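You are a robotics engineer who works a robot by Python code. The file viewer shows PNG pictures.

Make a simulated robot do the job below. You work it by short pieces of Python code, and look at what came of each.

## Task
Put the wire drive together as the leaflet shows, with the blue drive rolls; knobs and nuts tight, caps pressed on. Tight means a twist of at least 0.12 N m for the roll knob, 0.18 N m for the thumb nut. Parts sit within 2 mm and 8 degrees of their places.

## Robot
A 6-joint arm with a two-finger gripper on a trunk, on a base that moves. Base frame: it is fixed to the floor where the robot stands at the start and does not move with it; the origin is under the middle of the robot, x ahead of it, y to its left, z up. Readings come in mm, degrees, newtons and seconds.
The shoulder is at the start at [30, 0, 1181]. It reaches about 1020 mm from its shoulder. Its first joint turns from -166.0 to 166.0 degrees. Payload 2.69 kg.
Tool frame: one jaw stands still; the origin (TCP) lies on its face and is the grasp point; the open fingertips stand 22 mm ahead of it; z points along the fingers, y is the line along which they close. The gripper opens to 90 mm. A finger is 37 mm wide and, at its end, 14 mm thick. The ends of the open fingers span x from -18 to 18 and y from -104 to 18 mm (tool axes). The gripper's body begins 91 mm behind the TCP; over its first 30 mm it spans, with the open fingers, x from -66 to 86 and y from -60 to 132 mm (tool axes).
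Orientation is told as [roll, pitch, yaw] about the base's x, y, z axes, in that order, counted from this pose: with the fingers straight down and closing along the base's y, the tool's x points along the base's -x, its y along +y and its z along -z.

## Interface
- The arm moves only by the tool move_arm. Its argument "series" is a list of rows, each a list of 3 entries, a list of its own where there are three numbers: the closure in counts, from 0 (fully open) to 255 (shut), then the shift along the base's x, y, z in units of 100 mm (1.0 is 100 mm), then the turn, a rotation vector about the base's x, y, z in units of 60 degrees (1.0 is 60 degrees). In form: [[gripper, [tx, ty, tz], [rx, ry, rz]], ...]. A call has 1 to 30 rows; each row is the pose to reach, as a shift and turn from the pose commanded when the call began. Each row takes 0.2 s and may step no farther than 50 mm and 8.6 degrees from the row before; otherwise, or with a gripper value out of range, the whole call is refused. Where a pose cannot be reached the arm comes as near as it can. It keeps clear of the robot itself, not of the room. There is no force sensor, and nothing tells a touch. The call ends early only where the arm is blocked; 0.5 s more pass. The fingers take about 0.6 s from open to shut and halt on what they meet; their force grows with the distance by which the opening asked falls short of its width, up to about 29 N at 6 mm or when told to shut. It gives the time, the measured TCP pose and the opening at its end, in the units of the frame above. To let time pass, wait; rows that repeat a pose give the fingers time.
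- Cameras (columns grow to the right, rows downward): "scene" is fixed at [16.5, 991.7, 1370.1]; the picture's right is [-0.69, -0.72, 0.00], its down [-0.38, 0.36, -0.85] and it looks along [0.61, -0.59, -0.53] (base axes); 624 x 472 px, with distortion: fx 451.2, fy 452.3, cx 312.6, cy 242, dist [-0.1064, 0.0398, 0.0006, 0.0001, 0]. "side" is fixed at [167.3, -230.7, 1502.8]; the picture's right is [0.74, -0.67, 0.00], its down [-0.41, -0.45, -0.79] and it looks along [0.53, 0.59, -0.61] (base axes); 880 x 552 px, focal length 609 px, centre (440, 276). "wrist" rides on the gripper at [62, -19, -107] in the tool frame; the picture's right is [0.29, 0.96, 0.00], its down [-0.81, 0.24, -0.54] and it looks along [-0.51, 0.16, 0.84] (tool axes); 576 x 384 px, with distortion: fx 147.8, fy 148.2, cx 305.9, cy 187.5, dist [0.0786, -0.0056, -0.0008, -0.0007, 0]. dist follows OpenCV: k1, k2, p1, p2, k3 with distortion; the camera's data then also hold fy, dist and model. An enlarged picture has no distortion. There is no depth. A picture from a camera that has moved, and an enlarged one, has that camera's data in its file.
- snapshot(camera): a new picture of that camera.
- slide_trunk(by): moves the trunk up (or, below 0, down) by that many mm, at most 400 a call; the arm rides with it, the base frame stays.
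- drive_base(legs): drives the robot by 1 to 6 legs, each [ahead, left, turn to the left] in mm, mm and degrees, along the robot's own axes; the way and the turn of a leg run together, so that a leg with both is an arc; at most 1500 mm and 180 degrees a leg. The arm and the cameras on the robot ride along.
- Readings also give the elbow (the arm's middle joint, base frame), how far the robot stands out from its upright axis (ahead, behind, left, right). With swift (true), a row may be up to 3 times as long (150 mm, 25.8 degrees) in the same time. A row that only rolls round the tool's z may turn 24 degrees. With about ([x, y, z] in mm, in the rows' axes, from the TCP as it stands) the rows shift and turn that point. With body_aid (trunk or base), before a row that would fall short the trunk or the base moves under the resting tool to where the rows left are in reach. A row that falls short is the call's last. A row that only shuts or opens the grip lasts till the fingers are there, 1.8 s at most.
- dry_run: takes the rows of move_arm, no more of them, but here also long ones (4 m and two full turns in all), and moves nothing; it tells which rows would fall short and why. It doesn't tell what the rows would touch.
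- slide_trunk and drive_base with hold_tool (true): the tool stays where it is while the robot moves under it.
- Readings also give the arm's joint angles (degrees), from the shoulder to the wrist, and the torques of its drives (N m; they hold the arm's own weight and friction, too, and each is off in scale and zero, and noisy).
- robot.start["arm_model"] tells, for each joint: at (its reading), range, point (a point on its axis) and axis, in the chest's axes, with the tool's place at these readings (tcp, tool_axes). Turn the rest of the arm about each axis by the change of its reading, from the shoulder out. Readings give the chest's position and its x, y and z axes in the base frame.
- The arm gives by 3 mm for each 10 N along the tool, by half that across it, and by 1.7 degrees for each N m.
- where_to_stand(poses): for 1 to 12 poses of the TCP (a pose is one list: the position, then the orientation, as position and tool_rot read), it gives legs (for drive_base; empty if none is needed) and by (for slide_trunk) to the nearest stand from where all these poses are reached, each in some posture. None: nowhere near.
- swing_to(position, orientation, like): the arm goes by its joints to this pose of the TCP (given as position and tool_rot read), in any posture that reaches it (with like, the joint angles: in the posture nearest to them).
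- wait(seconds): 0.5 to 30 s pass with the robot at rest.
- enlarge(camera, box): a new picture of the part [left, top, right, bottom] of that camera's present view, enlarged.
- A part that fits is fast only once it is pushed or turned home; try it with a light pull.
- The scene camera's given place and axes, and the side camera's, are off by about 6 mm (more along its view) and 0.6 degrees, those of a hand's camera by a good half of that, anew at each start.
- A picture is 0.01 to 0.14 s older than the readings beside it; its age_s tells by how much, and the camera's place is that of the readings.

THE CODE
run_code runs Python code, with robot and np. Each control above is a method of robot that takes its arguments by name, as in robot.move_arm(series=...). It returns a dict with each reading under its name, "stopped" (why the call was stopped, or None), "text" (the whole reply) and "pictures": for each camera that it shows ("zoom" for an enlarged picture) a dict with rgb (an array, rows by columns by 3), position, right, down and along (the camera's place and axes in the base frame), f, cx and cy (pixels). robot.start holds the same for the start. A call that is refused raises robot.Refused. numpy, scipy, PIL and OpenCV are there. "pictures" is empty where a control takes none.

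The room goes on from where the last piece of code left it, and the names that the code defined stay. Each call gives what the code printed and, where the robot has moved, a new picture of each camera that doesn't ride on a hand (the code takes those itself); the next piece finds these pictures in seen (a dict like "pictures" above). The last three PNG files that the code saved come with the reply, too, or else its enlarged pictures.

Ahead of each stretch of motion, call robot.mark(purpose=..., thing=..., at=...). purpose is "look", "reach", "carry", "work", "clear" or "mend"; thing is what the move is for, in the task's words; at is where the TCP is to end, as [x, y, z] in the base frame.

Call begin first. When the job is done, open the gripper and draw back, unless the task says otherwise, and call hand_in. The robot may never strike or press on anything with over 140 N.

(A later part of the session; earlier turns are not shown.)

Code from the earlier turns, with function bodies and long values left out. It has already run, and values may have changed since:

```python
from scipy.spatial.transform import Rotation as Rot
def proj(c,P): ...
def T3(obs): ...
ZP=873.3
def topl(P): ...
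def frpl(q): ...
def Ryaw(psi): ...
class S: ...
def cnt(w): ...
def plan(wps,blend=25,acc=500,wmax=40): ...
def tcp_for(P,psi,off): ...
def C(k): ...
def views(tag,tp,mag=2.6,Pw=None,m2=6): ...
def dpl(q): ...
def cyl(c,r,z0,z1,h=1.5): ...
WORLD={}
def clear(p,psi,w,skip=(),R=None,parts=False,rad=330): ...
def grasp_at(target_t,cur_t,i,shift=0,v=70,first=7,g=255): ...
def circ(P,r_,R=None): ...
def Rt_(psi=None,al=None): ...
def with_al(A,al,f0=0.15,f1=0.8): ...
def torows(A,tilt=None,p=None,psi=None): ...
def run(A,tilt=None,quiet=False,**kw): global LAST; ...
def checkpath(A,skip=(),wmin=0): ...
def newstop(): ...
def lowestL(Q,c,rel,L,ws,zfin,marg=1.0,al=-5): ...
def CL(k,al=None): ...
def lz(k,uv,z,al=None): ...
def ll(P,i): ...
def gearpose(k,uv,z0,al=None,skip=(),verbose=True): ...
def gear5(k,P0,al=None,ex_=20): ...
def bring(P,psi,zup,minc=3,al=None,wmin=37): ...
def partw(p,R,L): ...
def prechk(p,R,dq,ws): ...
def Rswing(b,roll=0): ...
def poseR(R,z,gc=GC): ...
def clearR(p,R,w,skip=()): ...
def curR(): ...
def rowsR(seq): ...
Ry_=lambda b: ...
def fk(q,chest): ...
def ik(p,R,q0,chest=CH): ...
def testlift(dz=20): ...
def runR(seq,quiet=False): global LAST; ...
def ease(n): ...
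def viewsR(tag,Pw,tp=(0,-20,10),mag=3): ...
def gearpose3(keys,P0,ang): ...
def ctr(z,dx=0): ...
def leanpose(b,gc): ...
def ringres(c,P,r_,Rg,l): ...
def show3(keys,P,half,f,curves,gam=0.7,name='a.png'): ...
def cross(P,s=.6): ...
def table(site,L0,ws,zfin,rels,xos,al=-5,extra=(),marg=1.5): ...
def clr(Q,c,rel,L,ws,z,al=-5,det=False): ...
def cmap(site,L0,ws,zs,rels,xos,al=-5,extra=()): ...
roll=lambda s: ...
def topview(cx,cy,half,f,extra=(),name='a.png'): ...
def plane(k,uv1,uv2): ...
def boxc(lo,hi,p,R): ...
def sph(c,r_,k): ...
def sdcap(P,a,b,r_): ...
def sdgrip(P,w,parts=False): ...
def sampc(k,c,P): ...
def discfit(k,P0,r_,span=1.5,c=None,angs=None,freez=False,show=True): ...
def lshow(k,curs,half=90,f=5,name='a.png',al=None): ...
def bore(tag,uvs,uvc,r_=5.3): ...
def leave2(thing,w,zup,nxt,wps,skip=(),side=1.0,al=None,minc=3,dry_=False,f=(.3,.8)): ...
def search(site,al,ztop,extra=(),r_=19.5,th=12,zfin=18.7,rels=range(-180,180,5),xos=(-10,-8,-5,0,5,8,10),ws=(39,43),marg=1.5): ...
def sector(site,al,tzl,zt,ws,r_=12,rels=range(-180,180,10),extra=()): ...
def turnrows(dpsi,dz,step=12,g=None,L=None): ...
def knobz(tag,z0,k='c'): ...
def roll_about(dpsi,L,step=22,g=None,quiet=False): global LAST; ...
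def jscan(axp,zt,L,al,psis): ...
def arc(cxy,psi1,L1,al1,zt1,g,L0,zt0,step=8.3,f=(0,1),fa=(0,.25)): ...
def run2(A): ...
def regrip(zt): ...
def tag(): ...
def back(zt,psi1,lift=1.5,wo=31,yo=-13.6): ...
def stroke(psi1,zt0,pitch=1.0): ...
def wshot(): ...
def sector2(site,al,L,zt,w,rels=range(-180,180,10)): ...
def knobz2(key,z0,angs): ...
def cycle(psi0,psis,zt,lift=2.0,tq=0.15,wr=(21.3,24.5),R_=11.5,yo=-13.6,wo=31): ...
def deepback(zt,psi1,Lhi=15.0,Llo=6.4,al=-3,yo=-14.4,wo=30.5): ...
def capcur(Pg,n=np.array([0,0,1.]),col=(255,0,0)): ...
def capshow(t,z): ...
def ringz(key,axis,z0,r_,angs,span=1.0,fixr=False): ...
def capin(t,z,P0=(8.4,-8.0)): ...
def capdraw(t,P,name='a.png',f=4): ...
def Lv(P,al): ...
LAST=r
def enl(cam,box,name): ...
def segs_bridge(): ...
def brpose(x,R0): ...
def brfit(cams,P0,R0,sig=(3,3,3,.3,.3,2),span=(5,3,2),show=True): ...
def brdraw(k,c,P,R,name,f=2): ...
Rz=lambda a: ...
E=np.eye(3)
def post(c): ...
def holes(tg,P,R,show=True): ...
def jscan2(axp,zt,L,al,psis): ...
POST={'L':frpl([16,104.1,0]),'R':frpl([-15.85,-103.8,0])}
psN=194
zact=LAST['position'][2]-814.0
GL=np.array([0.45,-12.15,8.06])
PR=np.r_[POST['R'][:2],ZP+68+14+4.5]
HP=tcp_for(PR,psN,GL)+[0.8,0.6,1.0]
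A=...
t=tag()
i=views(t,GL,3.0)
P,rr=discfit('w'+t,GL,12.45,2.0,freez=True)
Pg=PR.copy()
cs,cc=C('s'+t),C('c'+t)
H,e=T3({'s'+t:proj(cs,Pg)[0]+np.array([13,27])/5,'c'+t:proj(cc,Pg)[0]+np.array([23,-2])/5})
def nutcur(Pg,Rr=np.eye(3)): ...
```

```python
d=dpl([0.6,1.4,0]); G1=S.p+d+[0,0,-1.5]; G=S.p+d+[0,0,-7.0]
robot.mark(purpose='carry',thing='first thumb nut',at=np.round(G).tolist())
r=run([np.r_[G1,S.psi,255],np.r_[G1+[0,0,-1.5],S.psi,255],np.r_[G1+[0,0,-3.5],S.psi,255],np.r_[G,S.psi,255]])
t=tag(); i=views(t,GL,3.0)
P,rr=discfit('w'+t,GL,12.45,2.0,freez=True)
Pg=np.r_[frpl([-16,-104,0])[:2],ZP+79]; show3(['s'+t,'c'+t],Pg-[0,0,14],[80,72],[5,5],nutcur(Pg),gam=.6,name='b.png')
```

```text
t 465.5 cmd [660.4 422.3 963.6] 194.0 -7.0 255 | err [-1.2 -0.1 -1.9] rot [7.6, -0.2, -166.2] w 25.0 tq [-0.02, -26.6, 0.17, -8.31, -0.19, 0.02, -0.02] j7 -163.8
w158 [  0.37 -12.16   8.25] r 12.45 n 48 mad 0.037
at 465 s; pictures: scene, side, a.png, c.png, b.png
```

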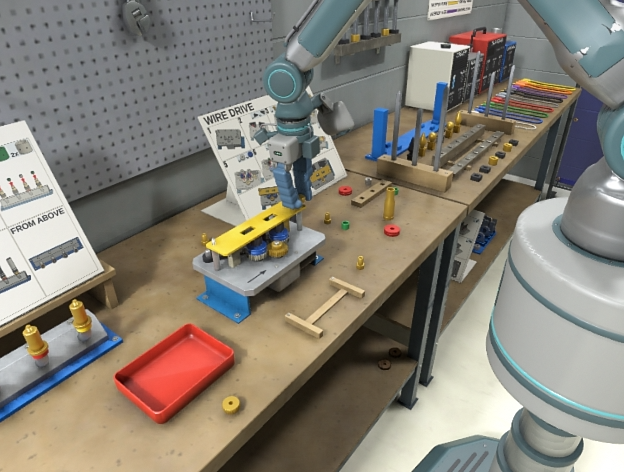

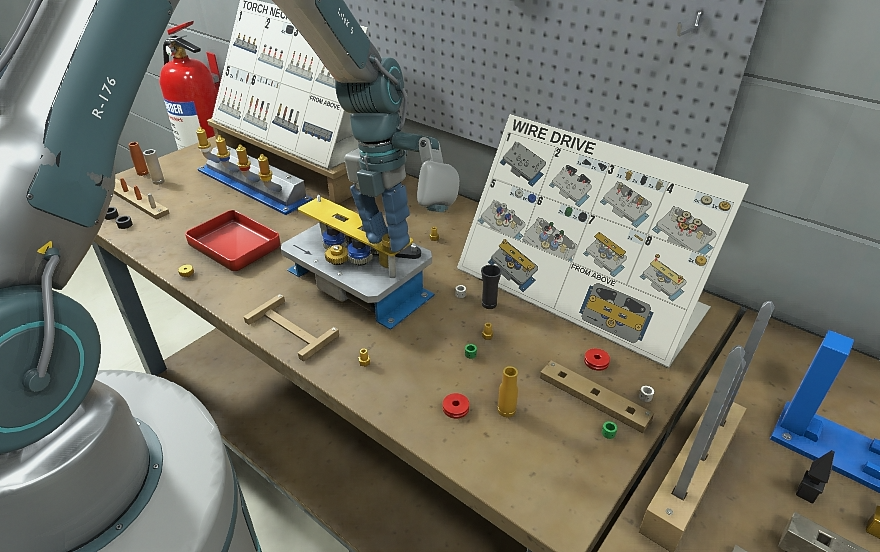

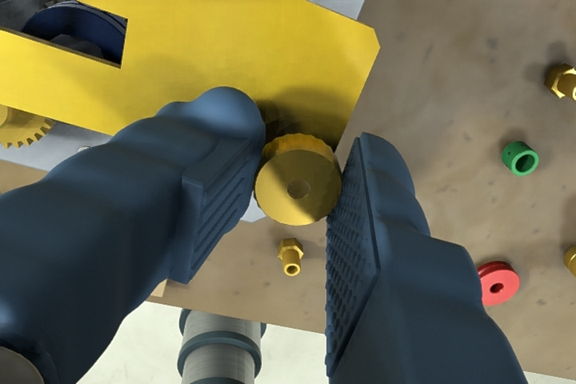

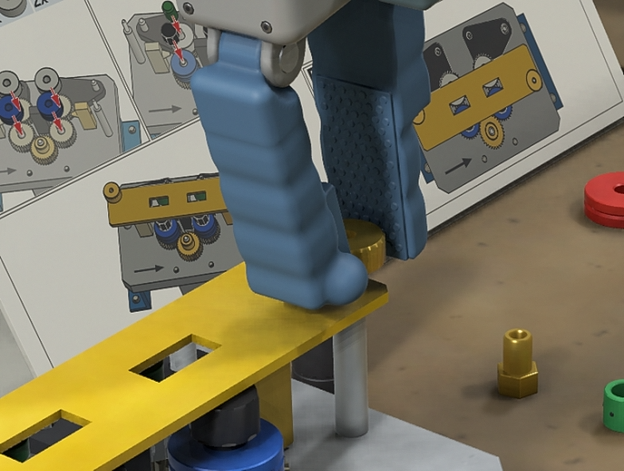

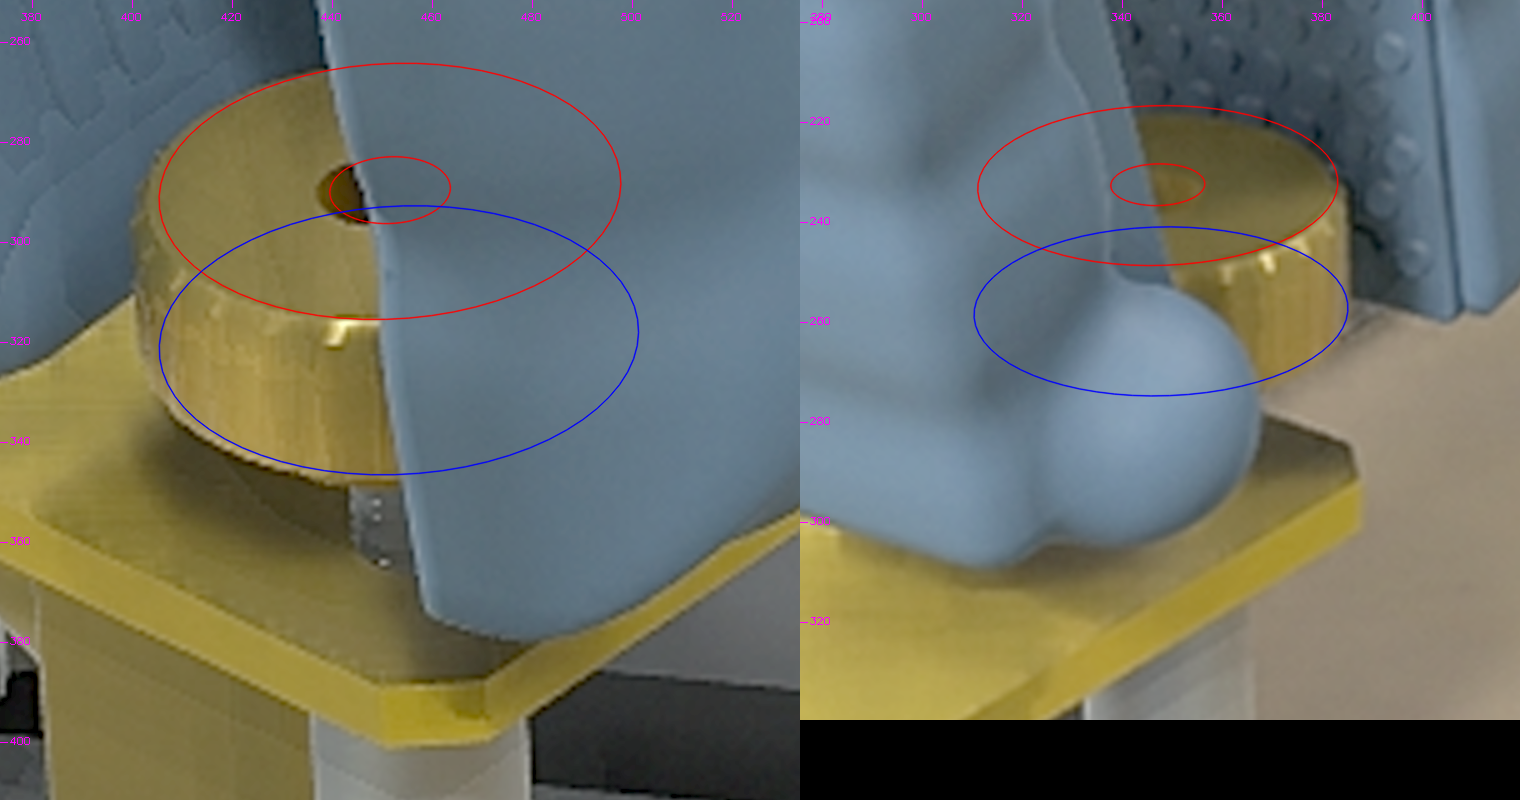

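```python
G=S.p+dpl([0.3,-0.3,-6.6])
robot.mark(purpose='carry',thing='first thumb nut',at=np.round(G).tolist())
r=run([np.r_[S.p+(G-S.p)*u,S.psi,255] for u in (.35,.7,1)])
t=tag(); i=views(t,GL,3.0)
P,rr=discfit('w'+t,GL,12.45,2.0,freez=True)
Pg=np.r_[frpl([-16,-104,0])[:2],ZP+73.2]; show3(['s'+t,'c'+t],Pg-[0,0,10],[80,72],[5,5],nutcur(Pg),gam=.6,name='b.png')
```

```text
t 466.2 cmd [660.8 422.1 957. ] 194.0 -7.0 255 | err [-2.7 -2.  -0.2] rot [7.6, -0.2, -166.2] w 25.0 tq [-0.94, -24.4, 0.09, -8.01, -0.12, -0.1, 0.02] j7 -163.6
w159 [  0.37 -12.11   8.95] r 12.45 n 48 mad 0.042
at 466 s; pictures: scene, side, a.png, c.png, b.png
```

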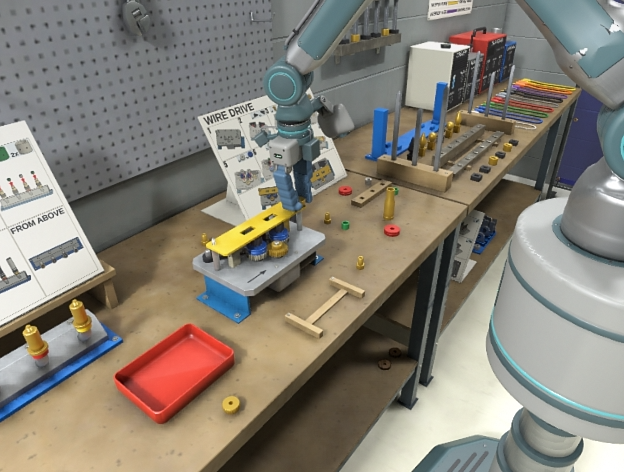

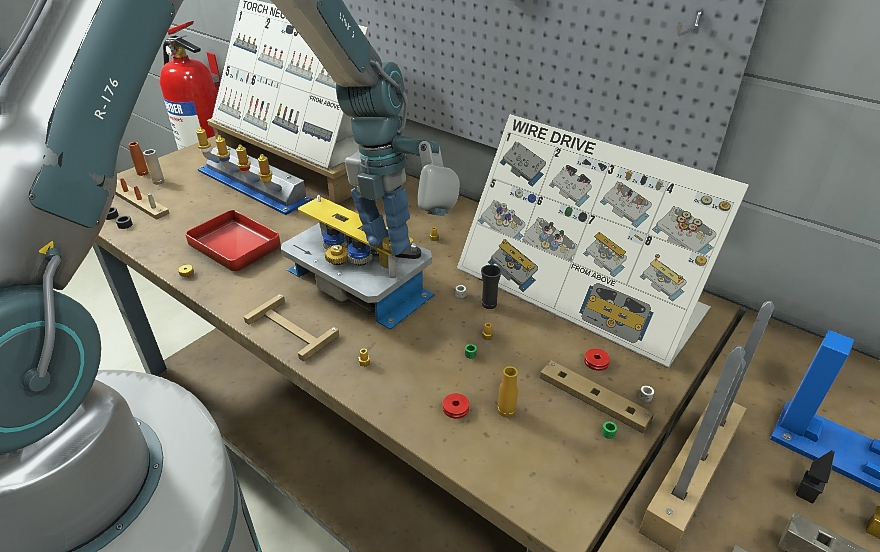

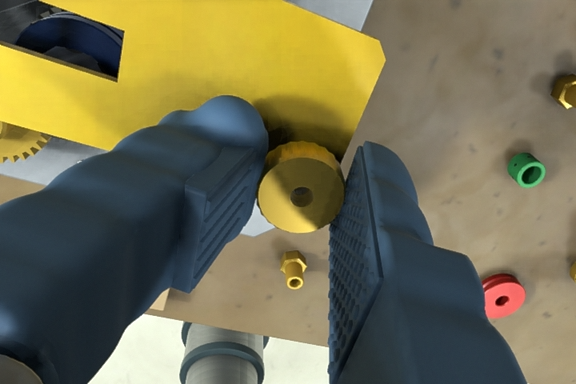

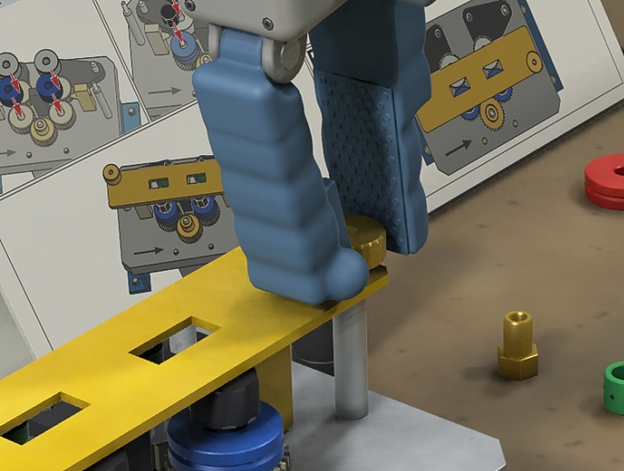

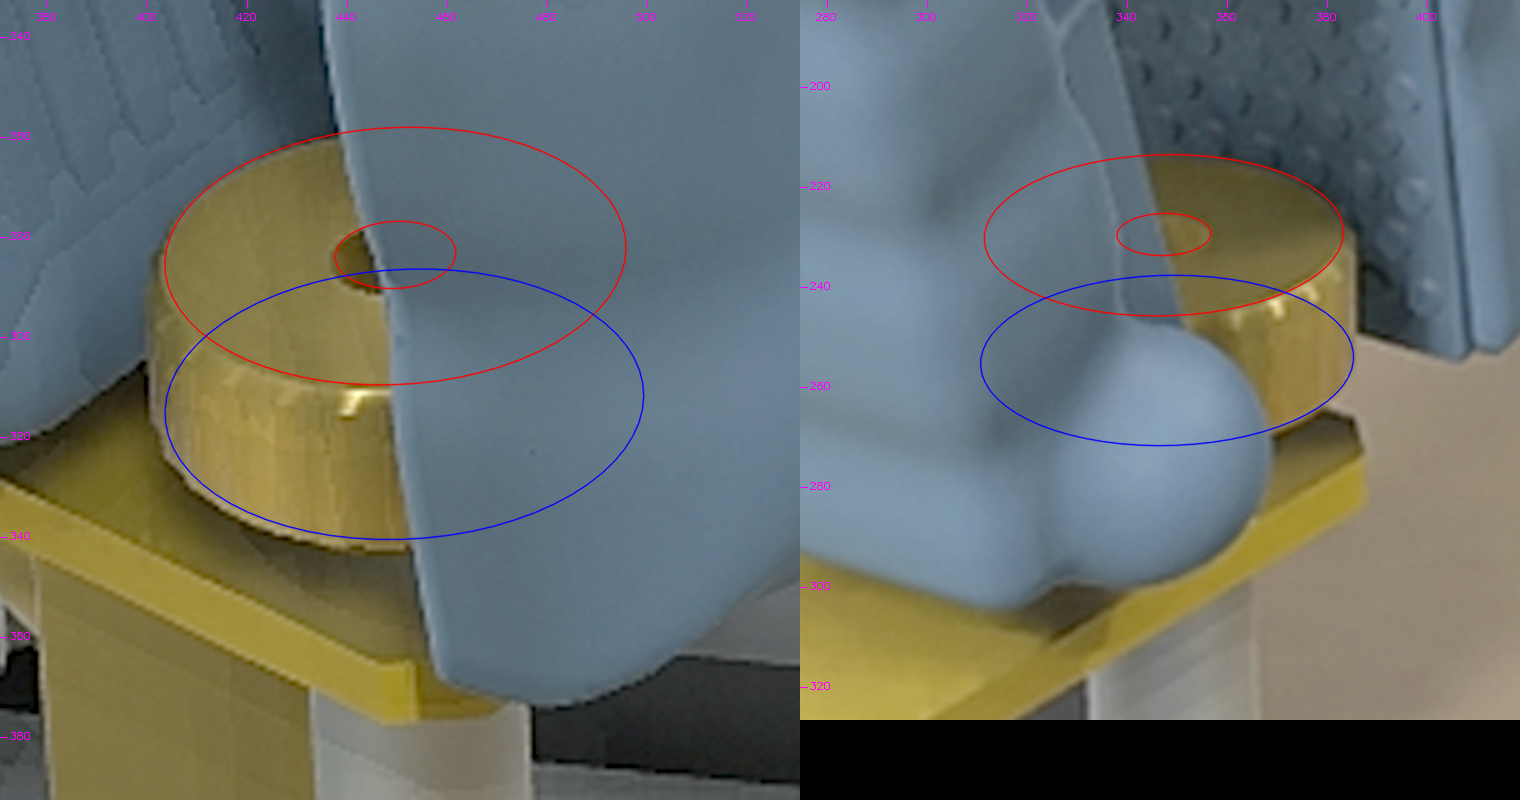

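```python
NAX=frpl([-16.0,-103.95,0])[:2]; AXC=NAX+[1.8,1.1]; Lc=np.array([0.4,-11.2,8.3])
L0=(np.r_[AXC,S.p[2]-8.3]-S.p)@Ryaw(S.psi); print(L0); zt0=S.p[2]-8.3
A=arc(AXC,30,Lc,-7,zt0-1.0-164/360,255,L0,zt0-1.0,step=8.3,fa=(0,.15)); print(len(A),checkpath(A,skip=('pins',),wmin=26))
robot.mark(purpose='work',thing='first thumb nut',at=np.round(A[-1,:3]).tolist())
r=run(A); zt=zt0-1.0-164/360-ZP
t=tag(); i=views(t,GL,3.0)
P,rr=discfit('w'+t,GL,12.45,2.0,freez=True)
Pg=np.r_[NAX,ZP+73.2]; show3(['s'+t,'c'+t],Pg-[0,0,10],[80,72],[5,5],nutcur(Pg),gam=.6,name='b.png')
```

```text
[  0.39012843 -11.23568385   8.3       ]
path 21 rows [(2.5, 'on_br', 0, [649.0, 439.0, 956.0, 59.0]), (99,)]
21 2.5
t 470.8 cmd [653.2 443.  955.5] 30.0 -7.0 255 | err [-2.6 -0.7  1.6] rot [7.3, 0.3, 29.9] w 25.0 tq [-0.05, -24.59, 0.09, -8.41, 0.3, -0.62, -0.06] j7 -20.8
w160 [  0.56 -12.09   8.58] r 12.45 n 48 mad 0.062
at 471 s; pictures: scene, side, a.png, c.png, b.png
```

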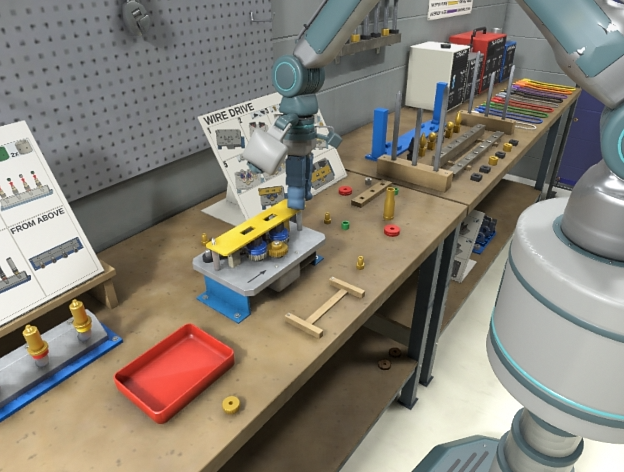

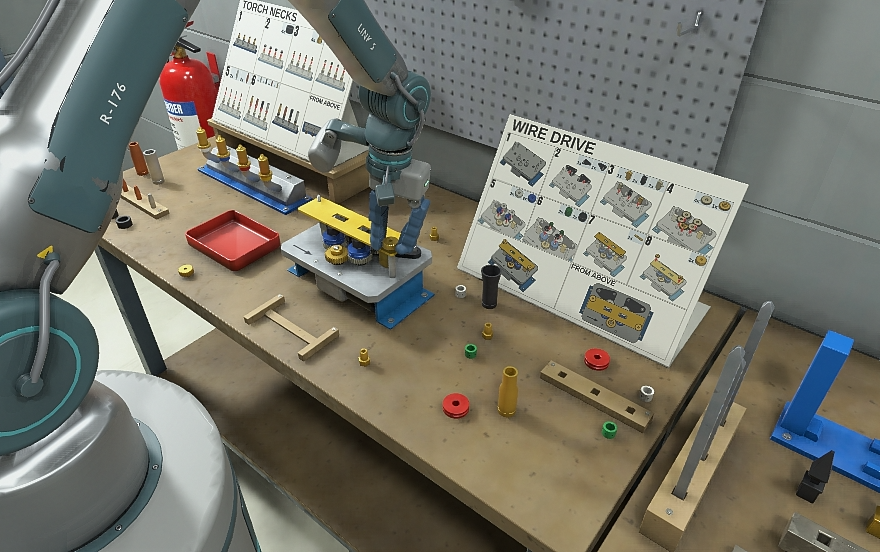

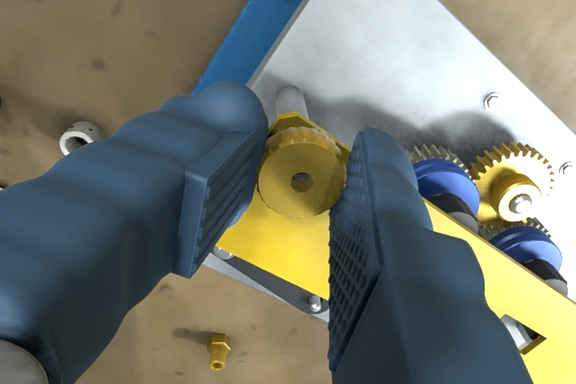

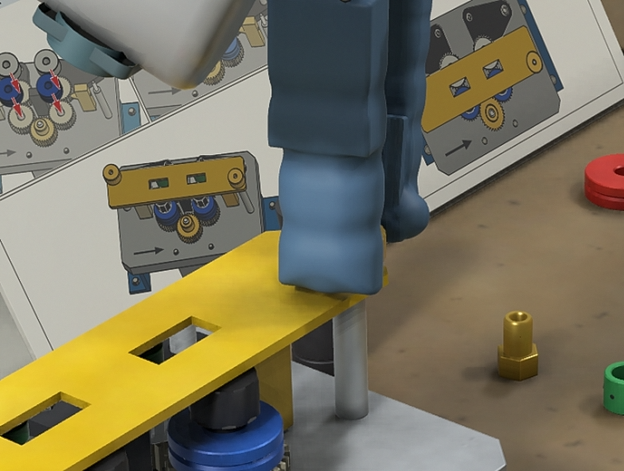

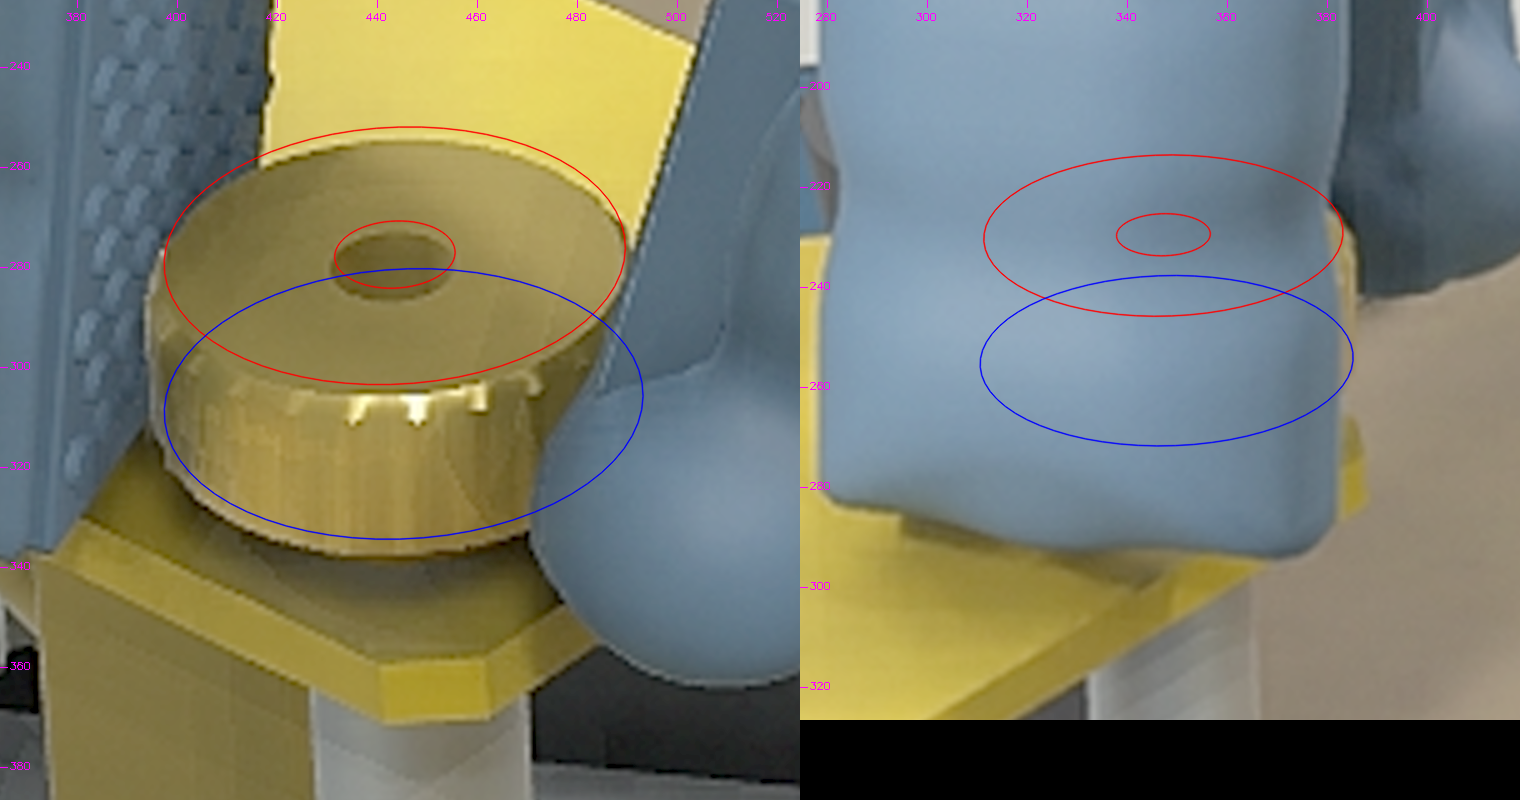

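```python
def nutz(k,z0,r_=3.25,angs=None):
    c=C(k); P0=np.r_[NAX,ZP+z0]
    for it in range(2):
        a,rr=discfit(k,P0,r_,1.2,c=c,show=False,angs=angs); o=np.array(c['position']); d=a-o
        u=(NAX-o[:2])@d[:2]/(d[:2]@d[:2]); Q=o+u*d; P0=np.r_[Q[:2],Q[2]]
    print(k,'top',round(Q[2]-ZP,2),'off',(Q[:2]-NAX).round(2),'r',round(rr,2)); return Q[2]-ZP
nutz('s'+t,72.6); nutz('s'+t,72.6,12.45)
robot.mark(purpose='work',thing='first thumb nut',at=np.round(np.r_[AXC,ZP+zt]-Ryaw(-135)@Lc).tolist())
r,zt=stroke(-135,zt)
t=tag(); i=views(t,GL,3.0)
P,rr=discfit('w'+t,GL,12.45,2.0,freez=True)
Pg=np.r_[NAX,ZP+72.2]; show3(['s'+t,'c'+t],Pg-[0,0,10],[80,72],[5,5],nutcur(Pg),gam=.6,name='b.png')
```

```text
s160 top 72.41 off [-0.14  0.1 ] r 3.36
s160 top 72.41 off [-0.13  0.1 ] r 12.52
t 475.3 cmd [666.1 424.9 955.1] -135.0 -7.0 255 | err [-1.2 -0.4  1.7] rot [7.3, -0.1, -135.0] w 25.0 tq [-0.72, -22.26, 0.26, -7.75, -0.35, -0.24, 0.06] j7 165.3
w161 [  0.7  -12.18   8.25] r 12.45 n 48 mad 0.039
at 475 s; pictures: scene, side, a.png, c.png, b.png
```

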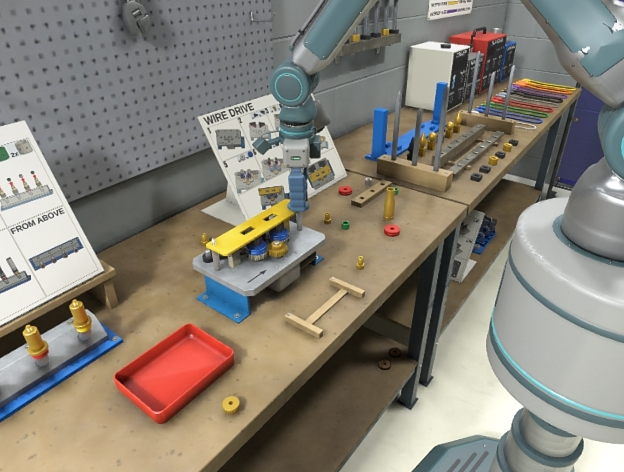

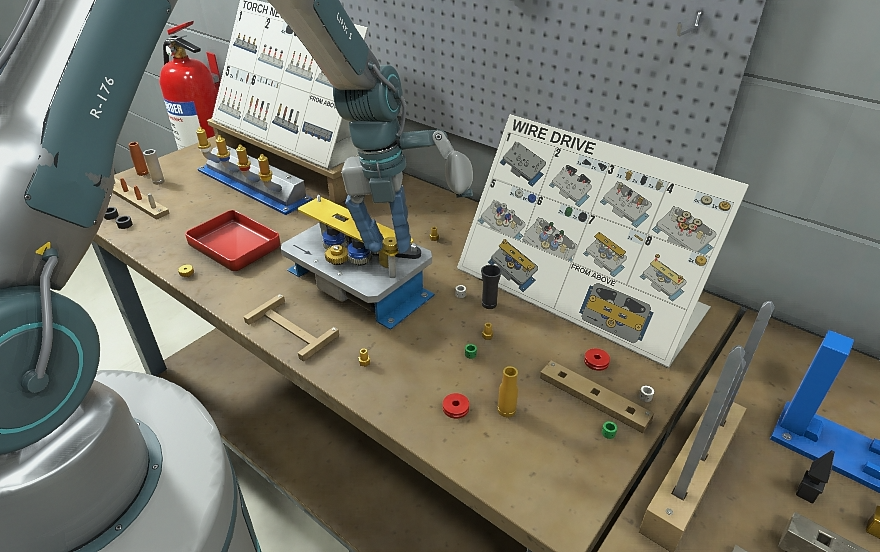

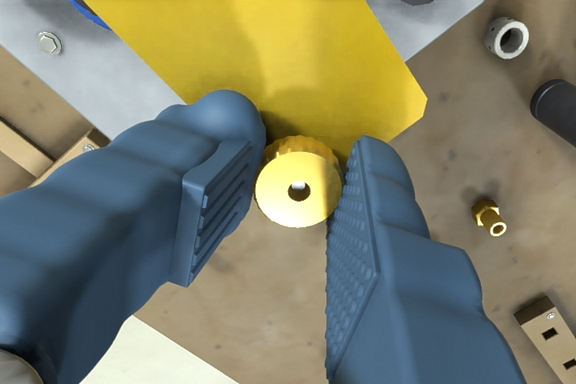

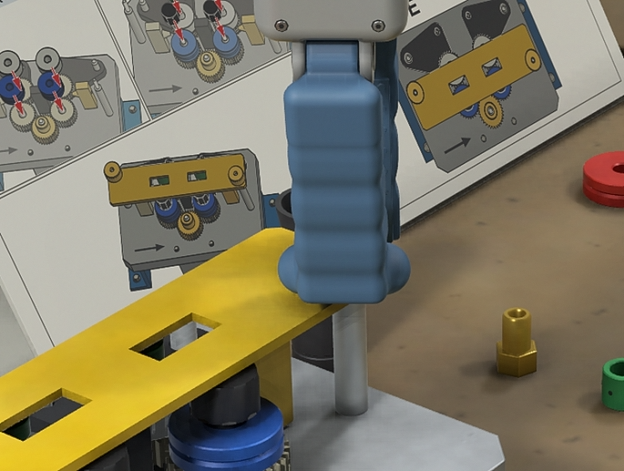

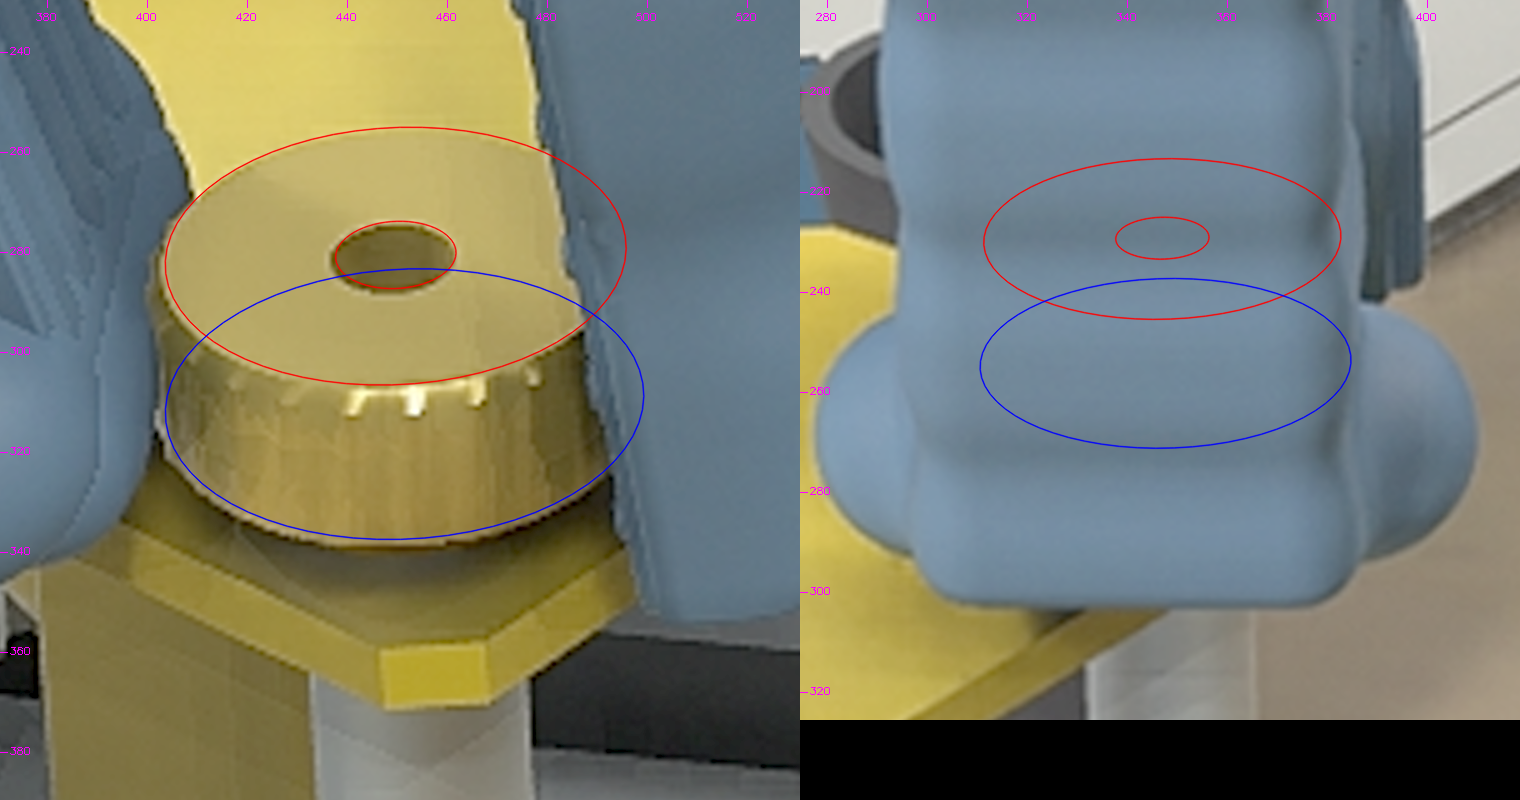

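```python
ztop=nutz('s'+t,72.0)
def spin(R0,th,p,g,step=23.5):
    n=int(np.ceil(abs(th)/step)); return [(p,R0@Rz(-th*(k+1)/n),g) for k in range(n)]
def rollback(ztop,psi1,Lz=10.5,wo=33,yo=-14.2,dry=False):
    g=cnt(wo); R0=Rt_(); up=np.r_[AXC,ZP+ztop]-Ryaw(S.psi)@[0,yo,27.5]
    side=np.r_[up[:2],S.p[2]+4]
    seq=[(S.p.copy(),R0,g),(side,R0,g),(np.r_[up[:2],up[2]-3],R0,g),(up,R0,g)]+spin(R0,psi1-S.psi,up,g)
    R1=Rt_(psi1); G=np.r_[AXC,ZP+ztop]-Ryaw(psi1)@[0,yo,Lz]; Rm=seq[-1][1]
    dR=Rot.from_matrix(R1@Rm.T).as_rotvec(); print('retilt',np.degrees(dR).round(1))
    seq+=[(up+(np.r_[G[:2],up[2]]-up)*.7,Rot.from_rotvec(dR*.7).as_matrix()@Rm,g),(np.r_[G[:2],up[2]-2],R1,g),(np.r_[G[:2],up[2]-9],R1,g),(G+[0,0,2.5],R1,g),(G,R1,g)]
    print([clear(p,0,wo,skip=('pins',),R=R)[0][0] for p,R,_ in seq])
    S.R=R0
    if dry: print(robot.dry_run(series=rowsR(seq))['text']); S.R=None; return seq
    r=runR(seq); S.R=None; S.psi=psi1; return r
seq=rollback(ztop,194,dry=True)
NP=cyl(np.r_[NAX,0],13,ZP+ztop-10,ZP+ztop); print([round(float(sdgrip((NP-p)@R,33).min()),1) for p,R,_ in seq])
```

```text
s161 top 71.93 off [-0.15  0.11] r 3.36
retilt [-1.8  3.2 -0.2]
[0.7, 4.7, 17.1, 20.1, 20.5, 19.8, 19.3, 19.1, 18.8, 19.0, 19.5, 19.8, 19.1, 18.8, 18.9, 19.2, 19.6, 20.1, 20.1, 18.1, 11.1, 5.6, 3.1]
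every row is in reach
[-0.3, 3.2, 5.1, 7.2, 6.6, 4.4, 3.6, 3.3, 3.1, 3.4, 3.8, 4.2, 3.5, 3.2, 3.2, 3.5, 3.9, 5.0, 6.1, 4.9, 2.8, 2.2, 1.9]
at 475 s; pictures: scene, side
```

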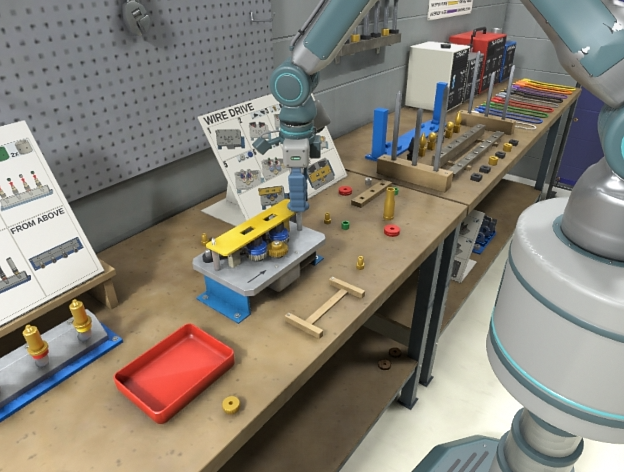

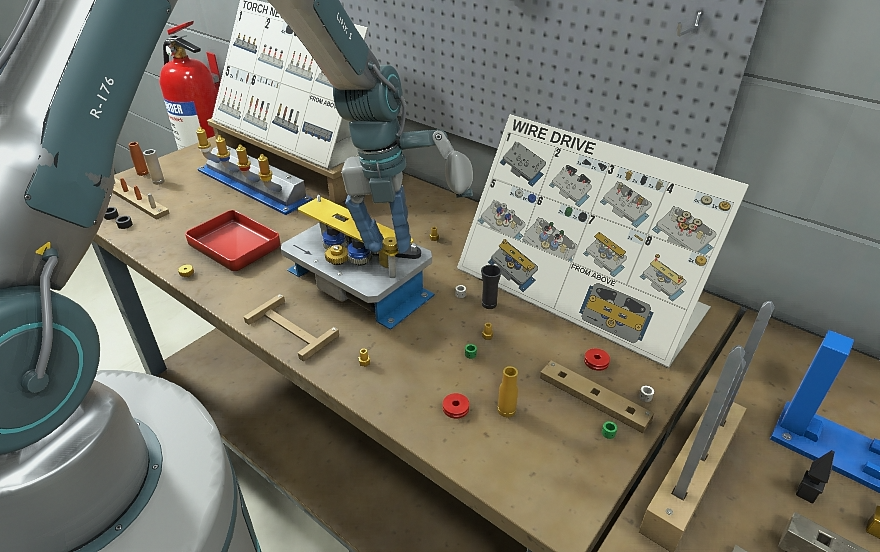

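```python
def rollback(ztop,psi1,Lz=10.5,wo=33,yo=-14.2,ease=2.0):
    g=cnt(wo); R0=Rt_(); up=np.r_[AXC,ZP+ztop]-Ryaw(S.psi)@[0,yo,29.5]
    p1=S.p+[0,0,ease]; side=np.r_[up[:2],p1[2]+3]
    seq=[(p1,R0,g),(p1,R0,g),(side,R0,g),(np.r_[up[:2],up[2]-4],R0,g),(up,R0,g)]+spin(R0,psi1-S.psi,up,g)
    R1=Rt_(psi1); G=np.r_[AXC,ZP+ztop]-Ryaw(psi1)@[0,yo,Lz]; Rm=seq[-1][1]
    dR=Rot.from_matrix(R1@Rm.T).as_rotvec(); nn=int(np.ceil(np.degrees(np.linalg.norm(dR))/5))+1
    for u in np.linspace(0,1,nn+1)[1:]: seq.append((up+(np.r_[G[:2],up[2]-2]-up)*u,Rot.from_rotvec(dR*u).as_matrix()@Rm,g))
    seq+=[(np.r_[G[:2],up[2]-9],R1,g),(G+[0,0,3],R1,g),(G,R1,g)]
    robot.mark(purpose='reach',thing=THING,at=np.round(G).tolist())
    S.R=R0; r=runR(seq); S.R=None; S.psi=psi1
    t=tag(); i=views(t,[0,yo,Lz],3.0)
    P,rr=discfit('w'+t,[0,yo,Lz-.5],12.45,2.0,freez=True); return r,t,P
THING='first thumb nut'
r,t,P=rollback(ztop,194)
Pg=np.r_[NAX,ZP+ztop]; show3(['s'+t,'c'+t],Pg-[0,0,10],[100,90],[4,4],nutcur(Pg),gam=.6,name='b.png')
```

```text
t 480.5 err [-1.9  0.1 -2.5] [-0.51 -0.02 -0.1 ] w 32.7 tq [-0.44, -26.58, 0.11, -8.57, -0.23, -0.01, 0.01] q [-21.2, 41.1, 0.0, 100.1, -11.6, 40.2, -163.7]
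w162 [  0.06 -14.2    8.18] r 12.45 n 48 mad 0.061
at 480 s; pictures: scene, side, a.png, c.png, b.png
```

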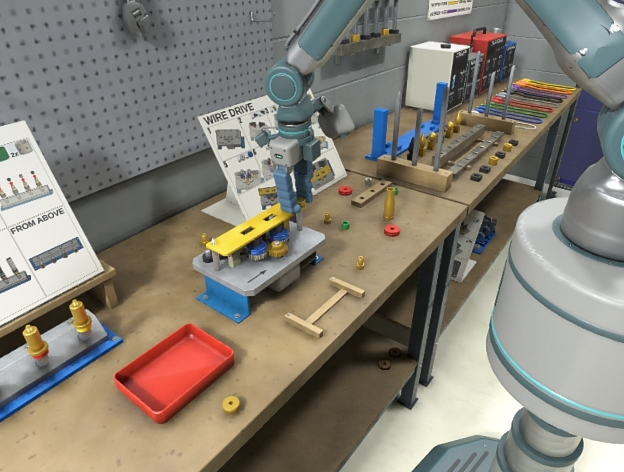

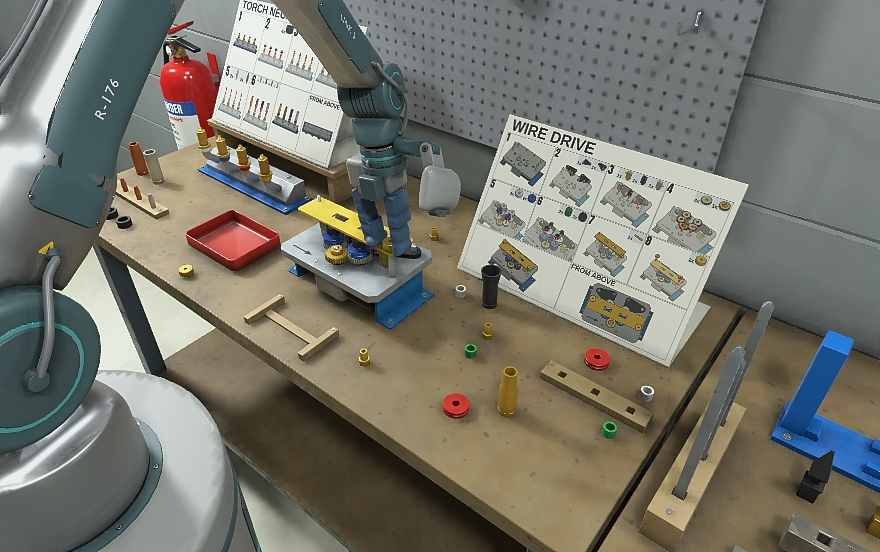

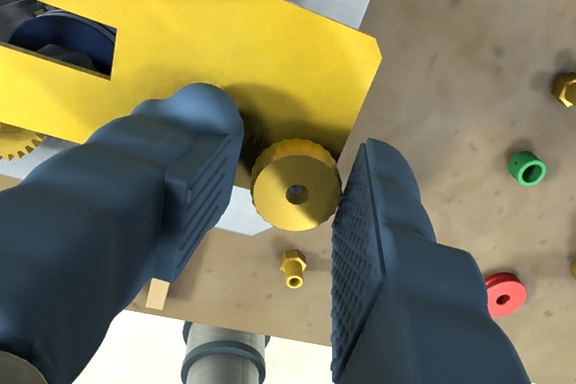

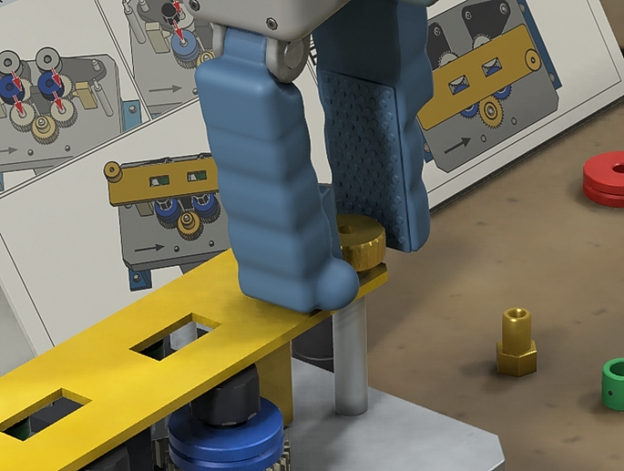

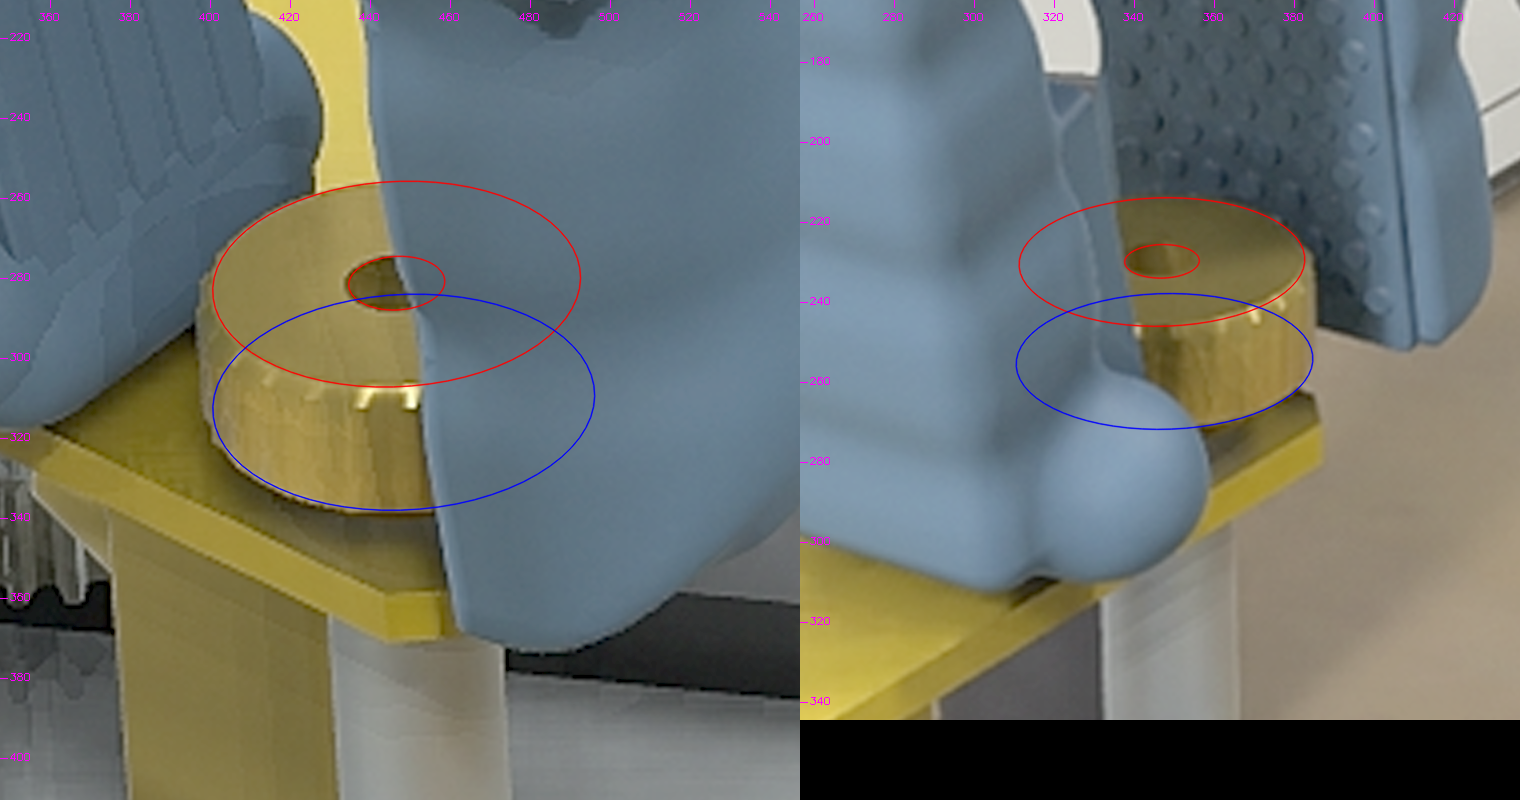

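```python
Lc=np.array([0.2,-11.3,10.6]); zt=ztop
robot.mark(purpose='work',thing=THING,at=np.round(np.r_[AXC,ZP+zt-.9]-Ryaw(-135)@Lc).tolist())
r=regrip(zt); assert 24.3<r['width']<25.8
Lc[2]=10.2
r,zt=stroke(-135,zt)
t=tag(); i=views(t,GL,3.0)
P,rr=discfit('w'+t,GL,12.45,2.0,freez=True); ztop=nutz('s'+t,71.0)
Pg=np.r_[NAX,ZP+ztop]; show3(['s'+t,'c'+t],Pg-[0,0,10],[100,90],[4,4],nutcur(Pg),gam=.6,name='b.png')
```

```text
t 481.1 cmd [661.  422.  957.6] 194.0 -7.0 255 | err [-0.3 -0.3 -0.8] rot [7.6, 0.1, -166.3] w 25.2 tq [-1.36, -25.12, 0.06, -7.92, -0.04, 0.09, 0.01] j7 -163.3
t 485.8 cmd [653.8 443.4 956.7] 25.4 -7.0 255 | err [-1.7 -1.4 -1. ] rot [7.1, 0.2, 25.0] w 24.7 tq [-1.4, -25.91, -0.04, -9.03, 0.57, -0.33, -0.04] j7 -15.8
t 490.4 cmd [666.3 424.9 956.3] -135.0 -7.0 255 | err [-2.7 -1.3 -1.4] rot [7.3, -0.1, -135.2] w 24.7 tq [-0.76, -25.4, 0.25, -9.78, -0.24, -0.57, 0.0] j7 165.6
w163 [  0.52 -12.1    9.12] r 12.45 n 48 mad 0.037
s163 top 71.03 off [-0.15  0.11] r 3.35
at 490 s; pictures: scene, side, a.png, c.png, b.png
```

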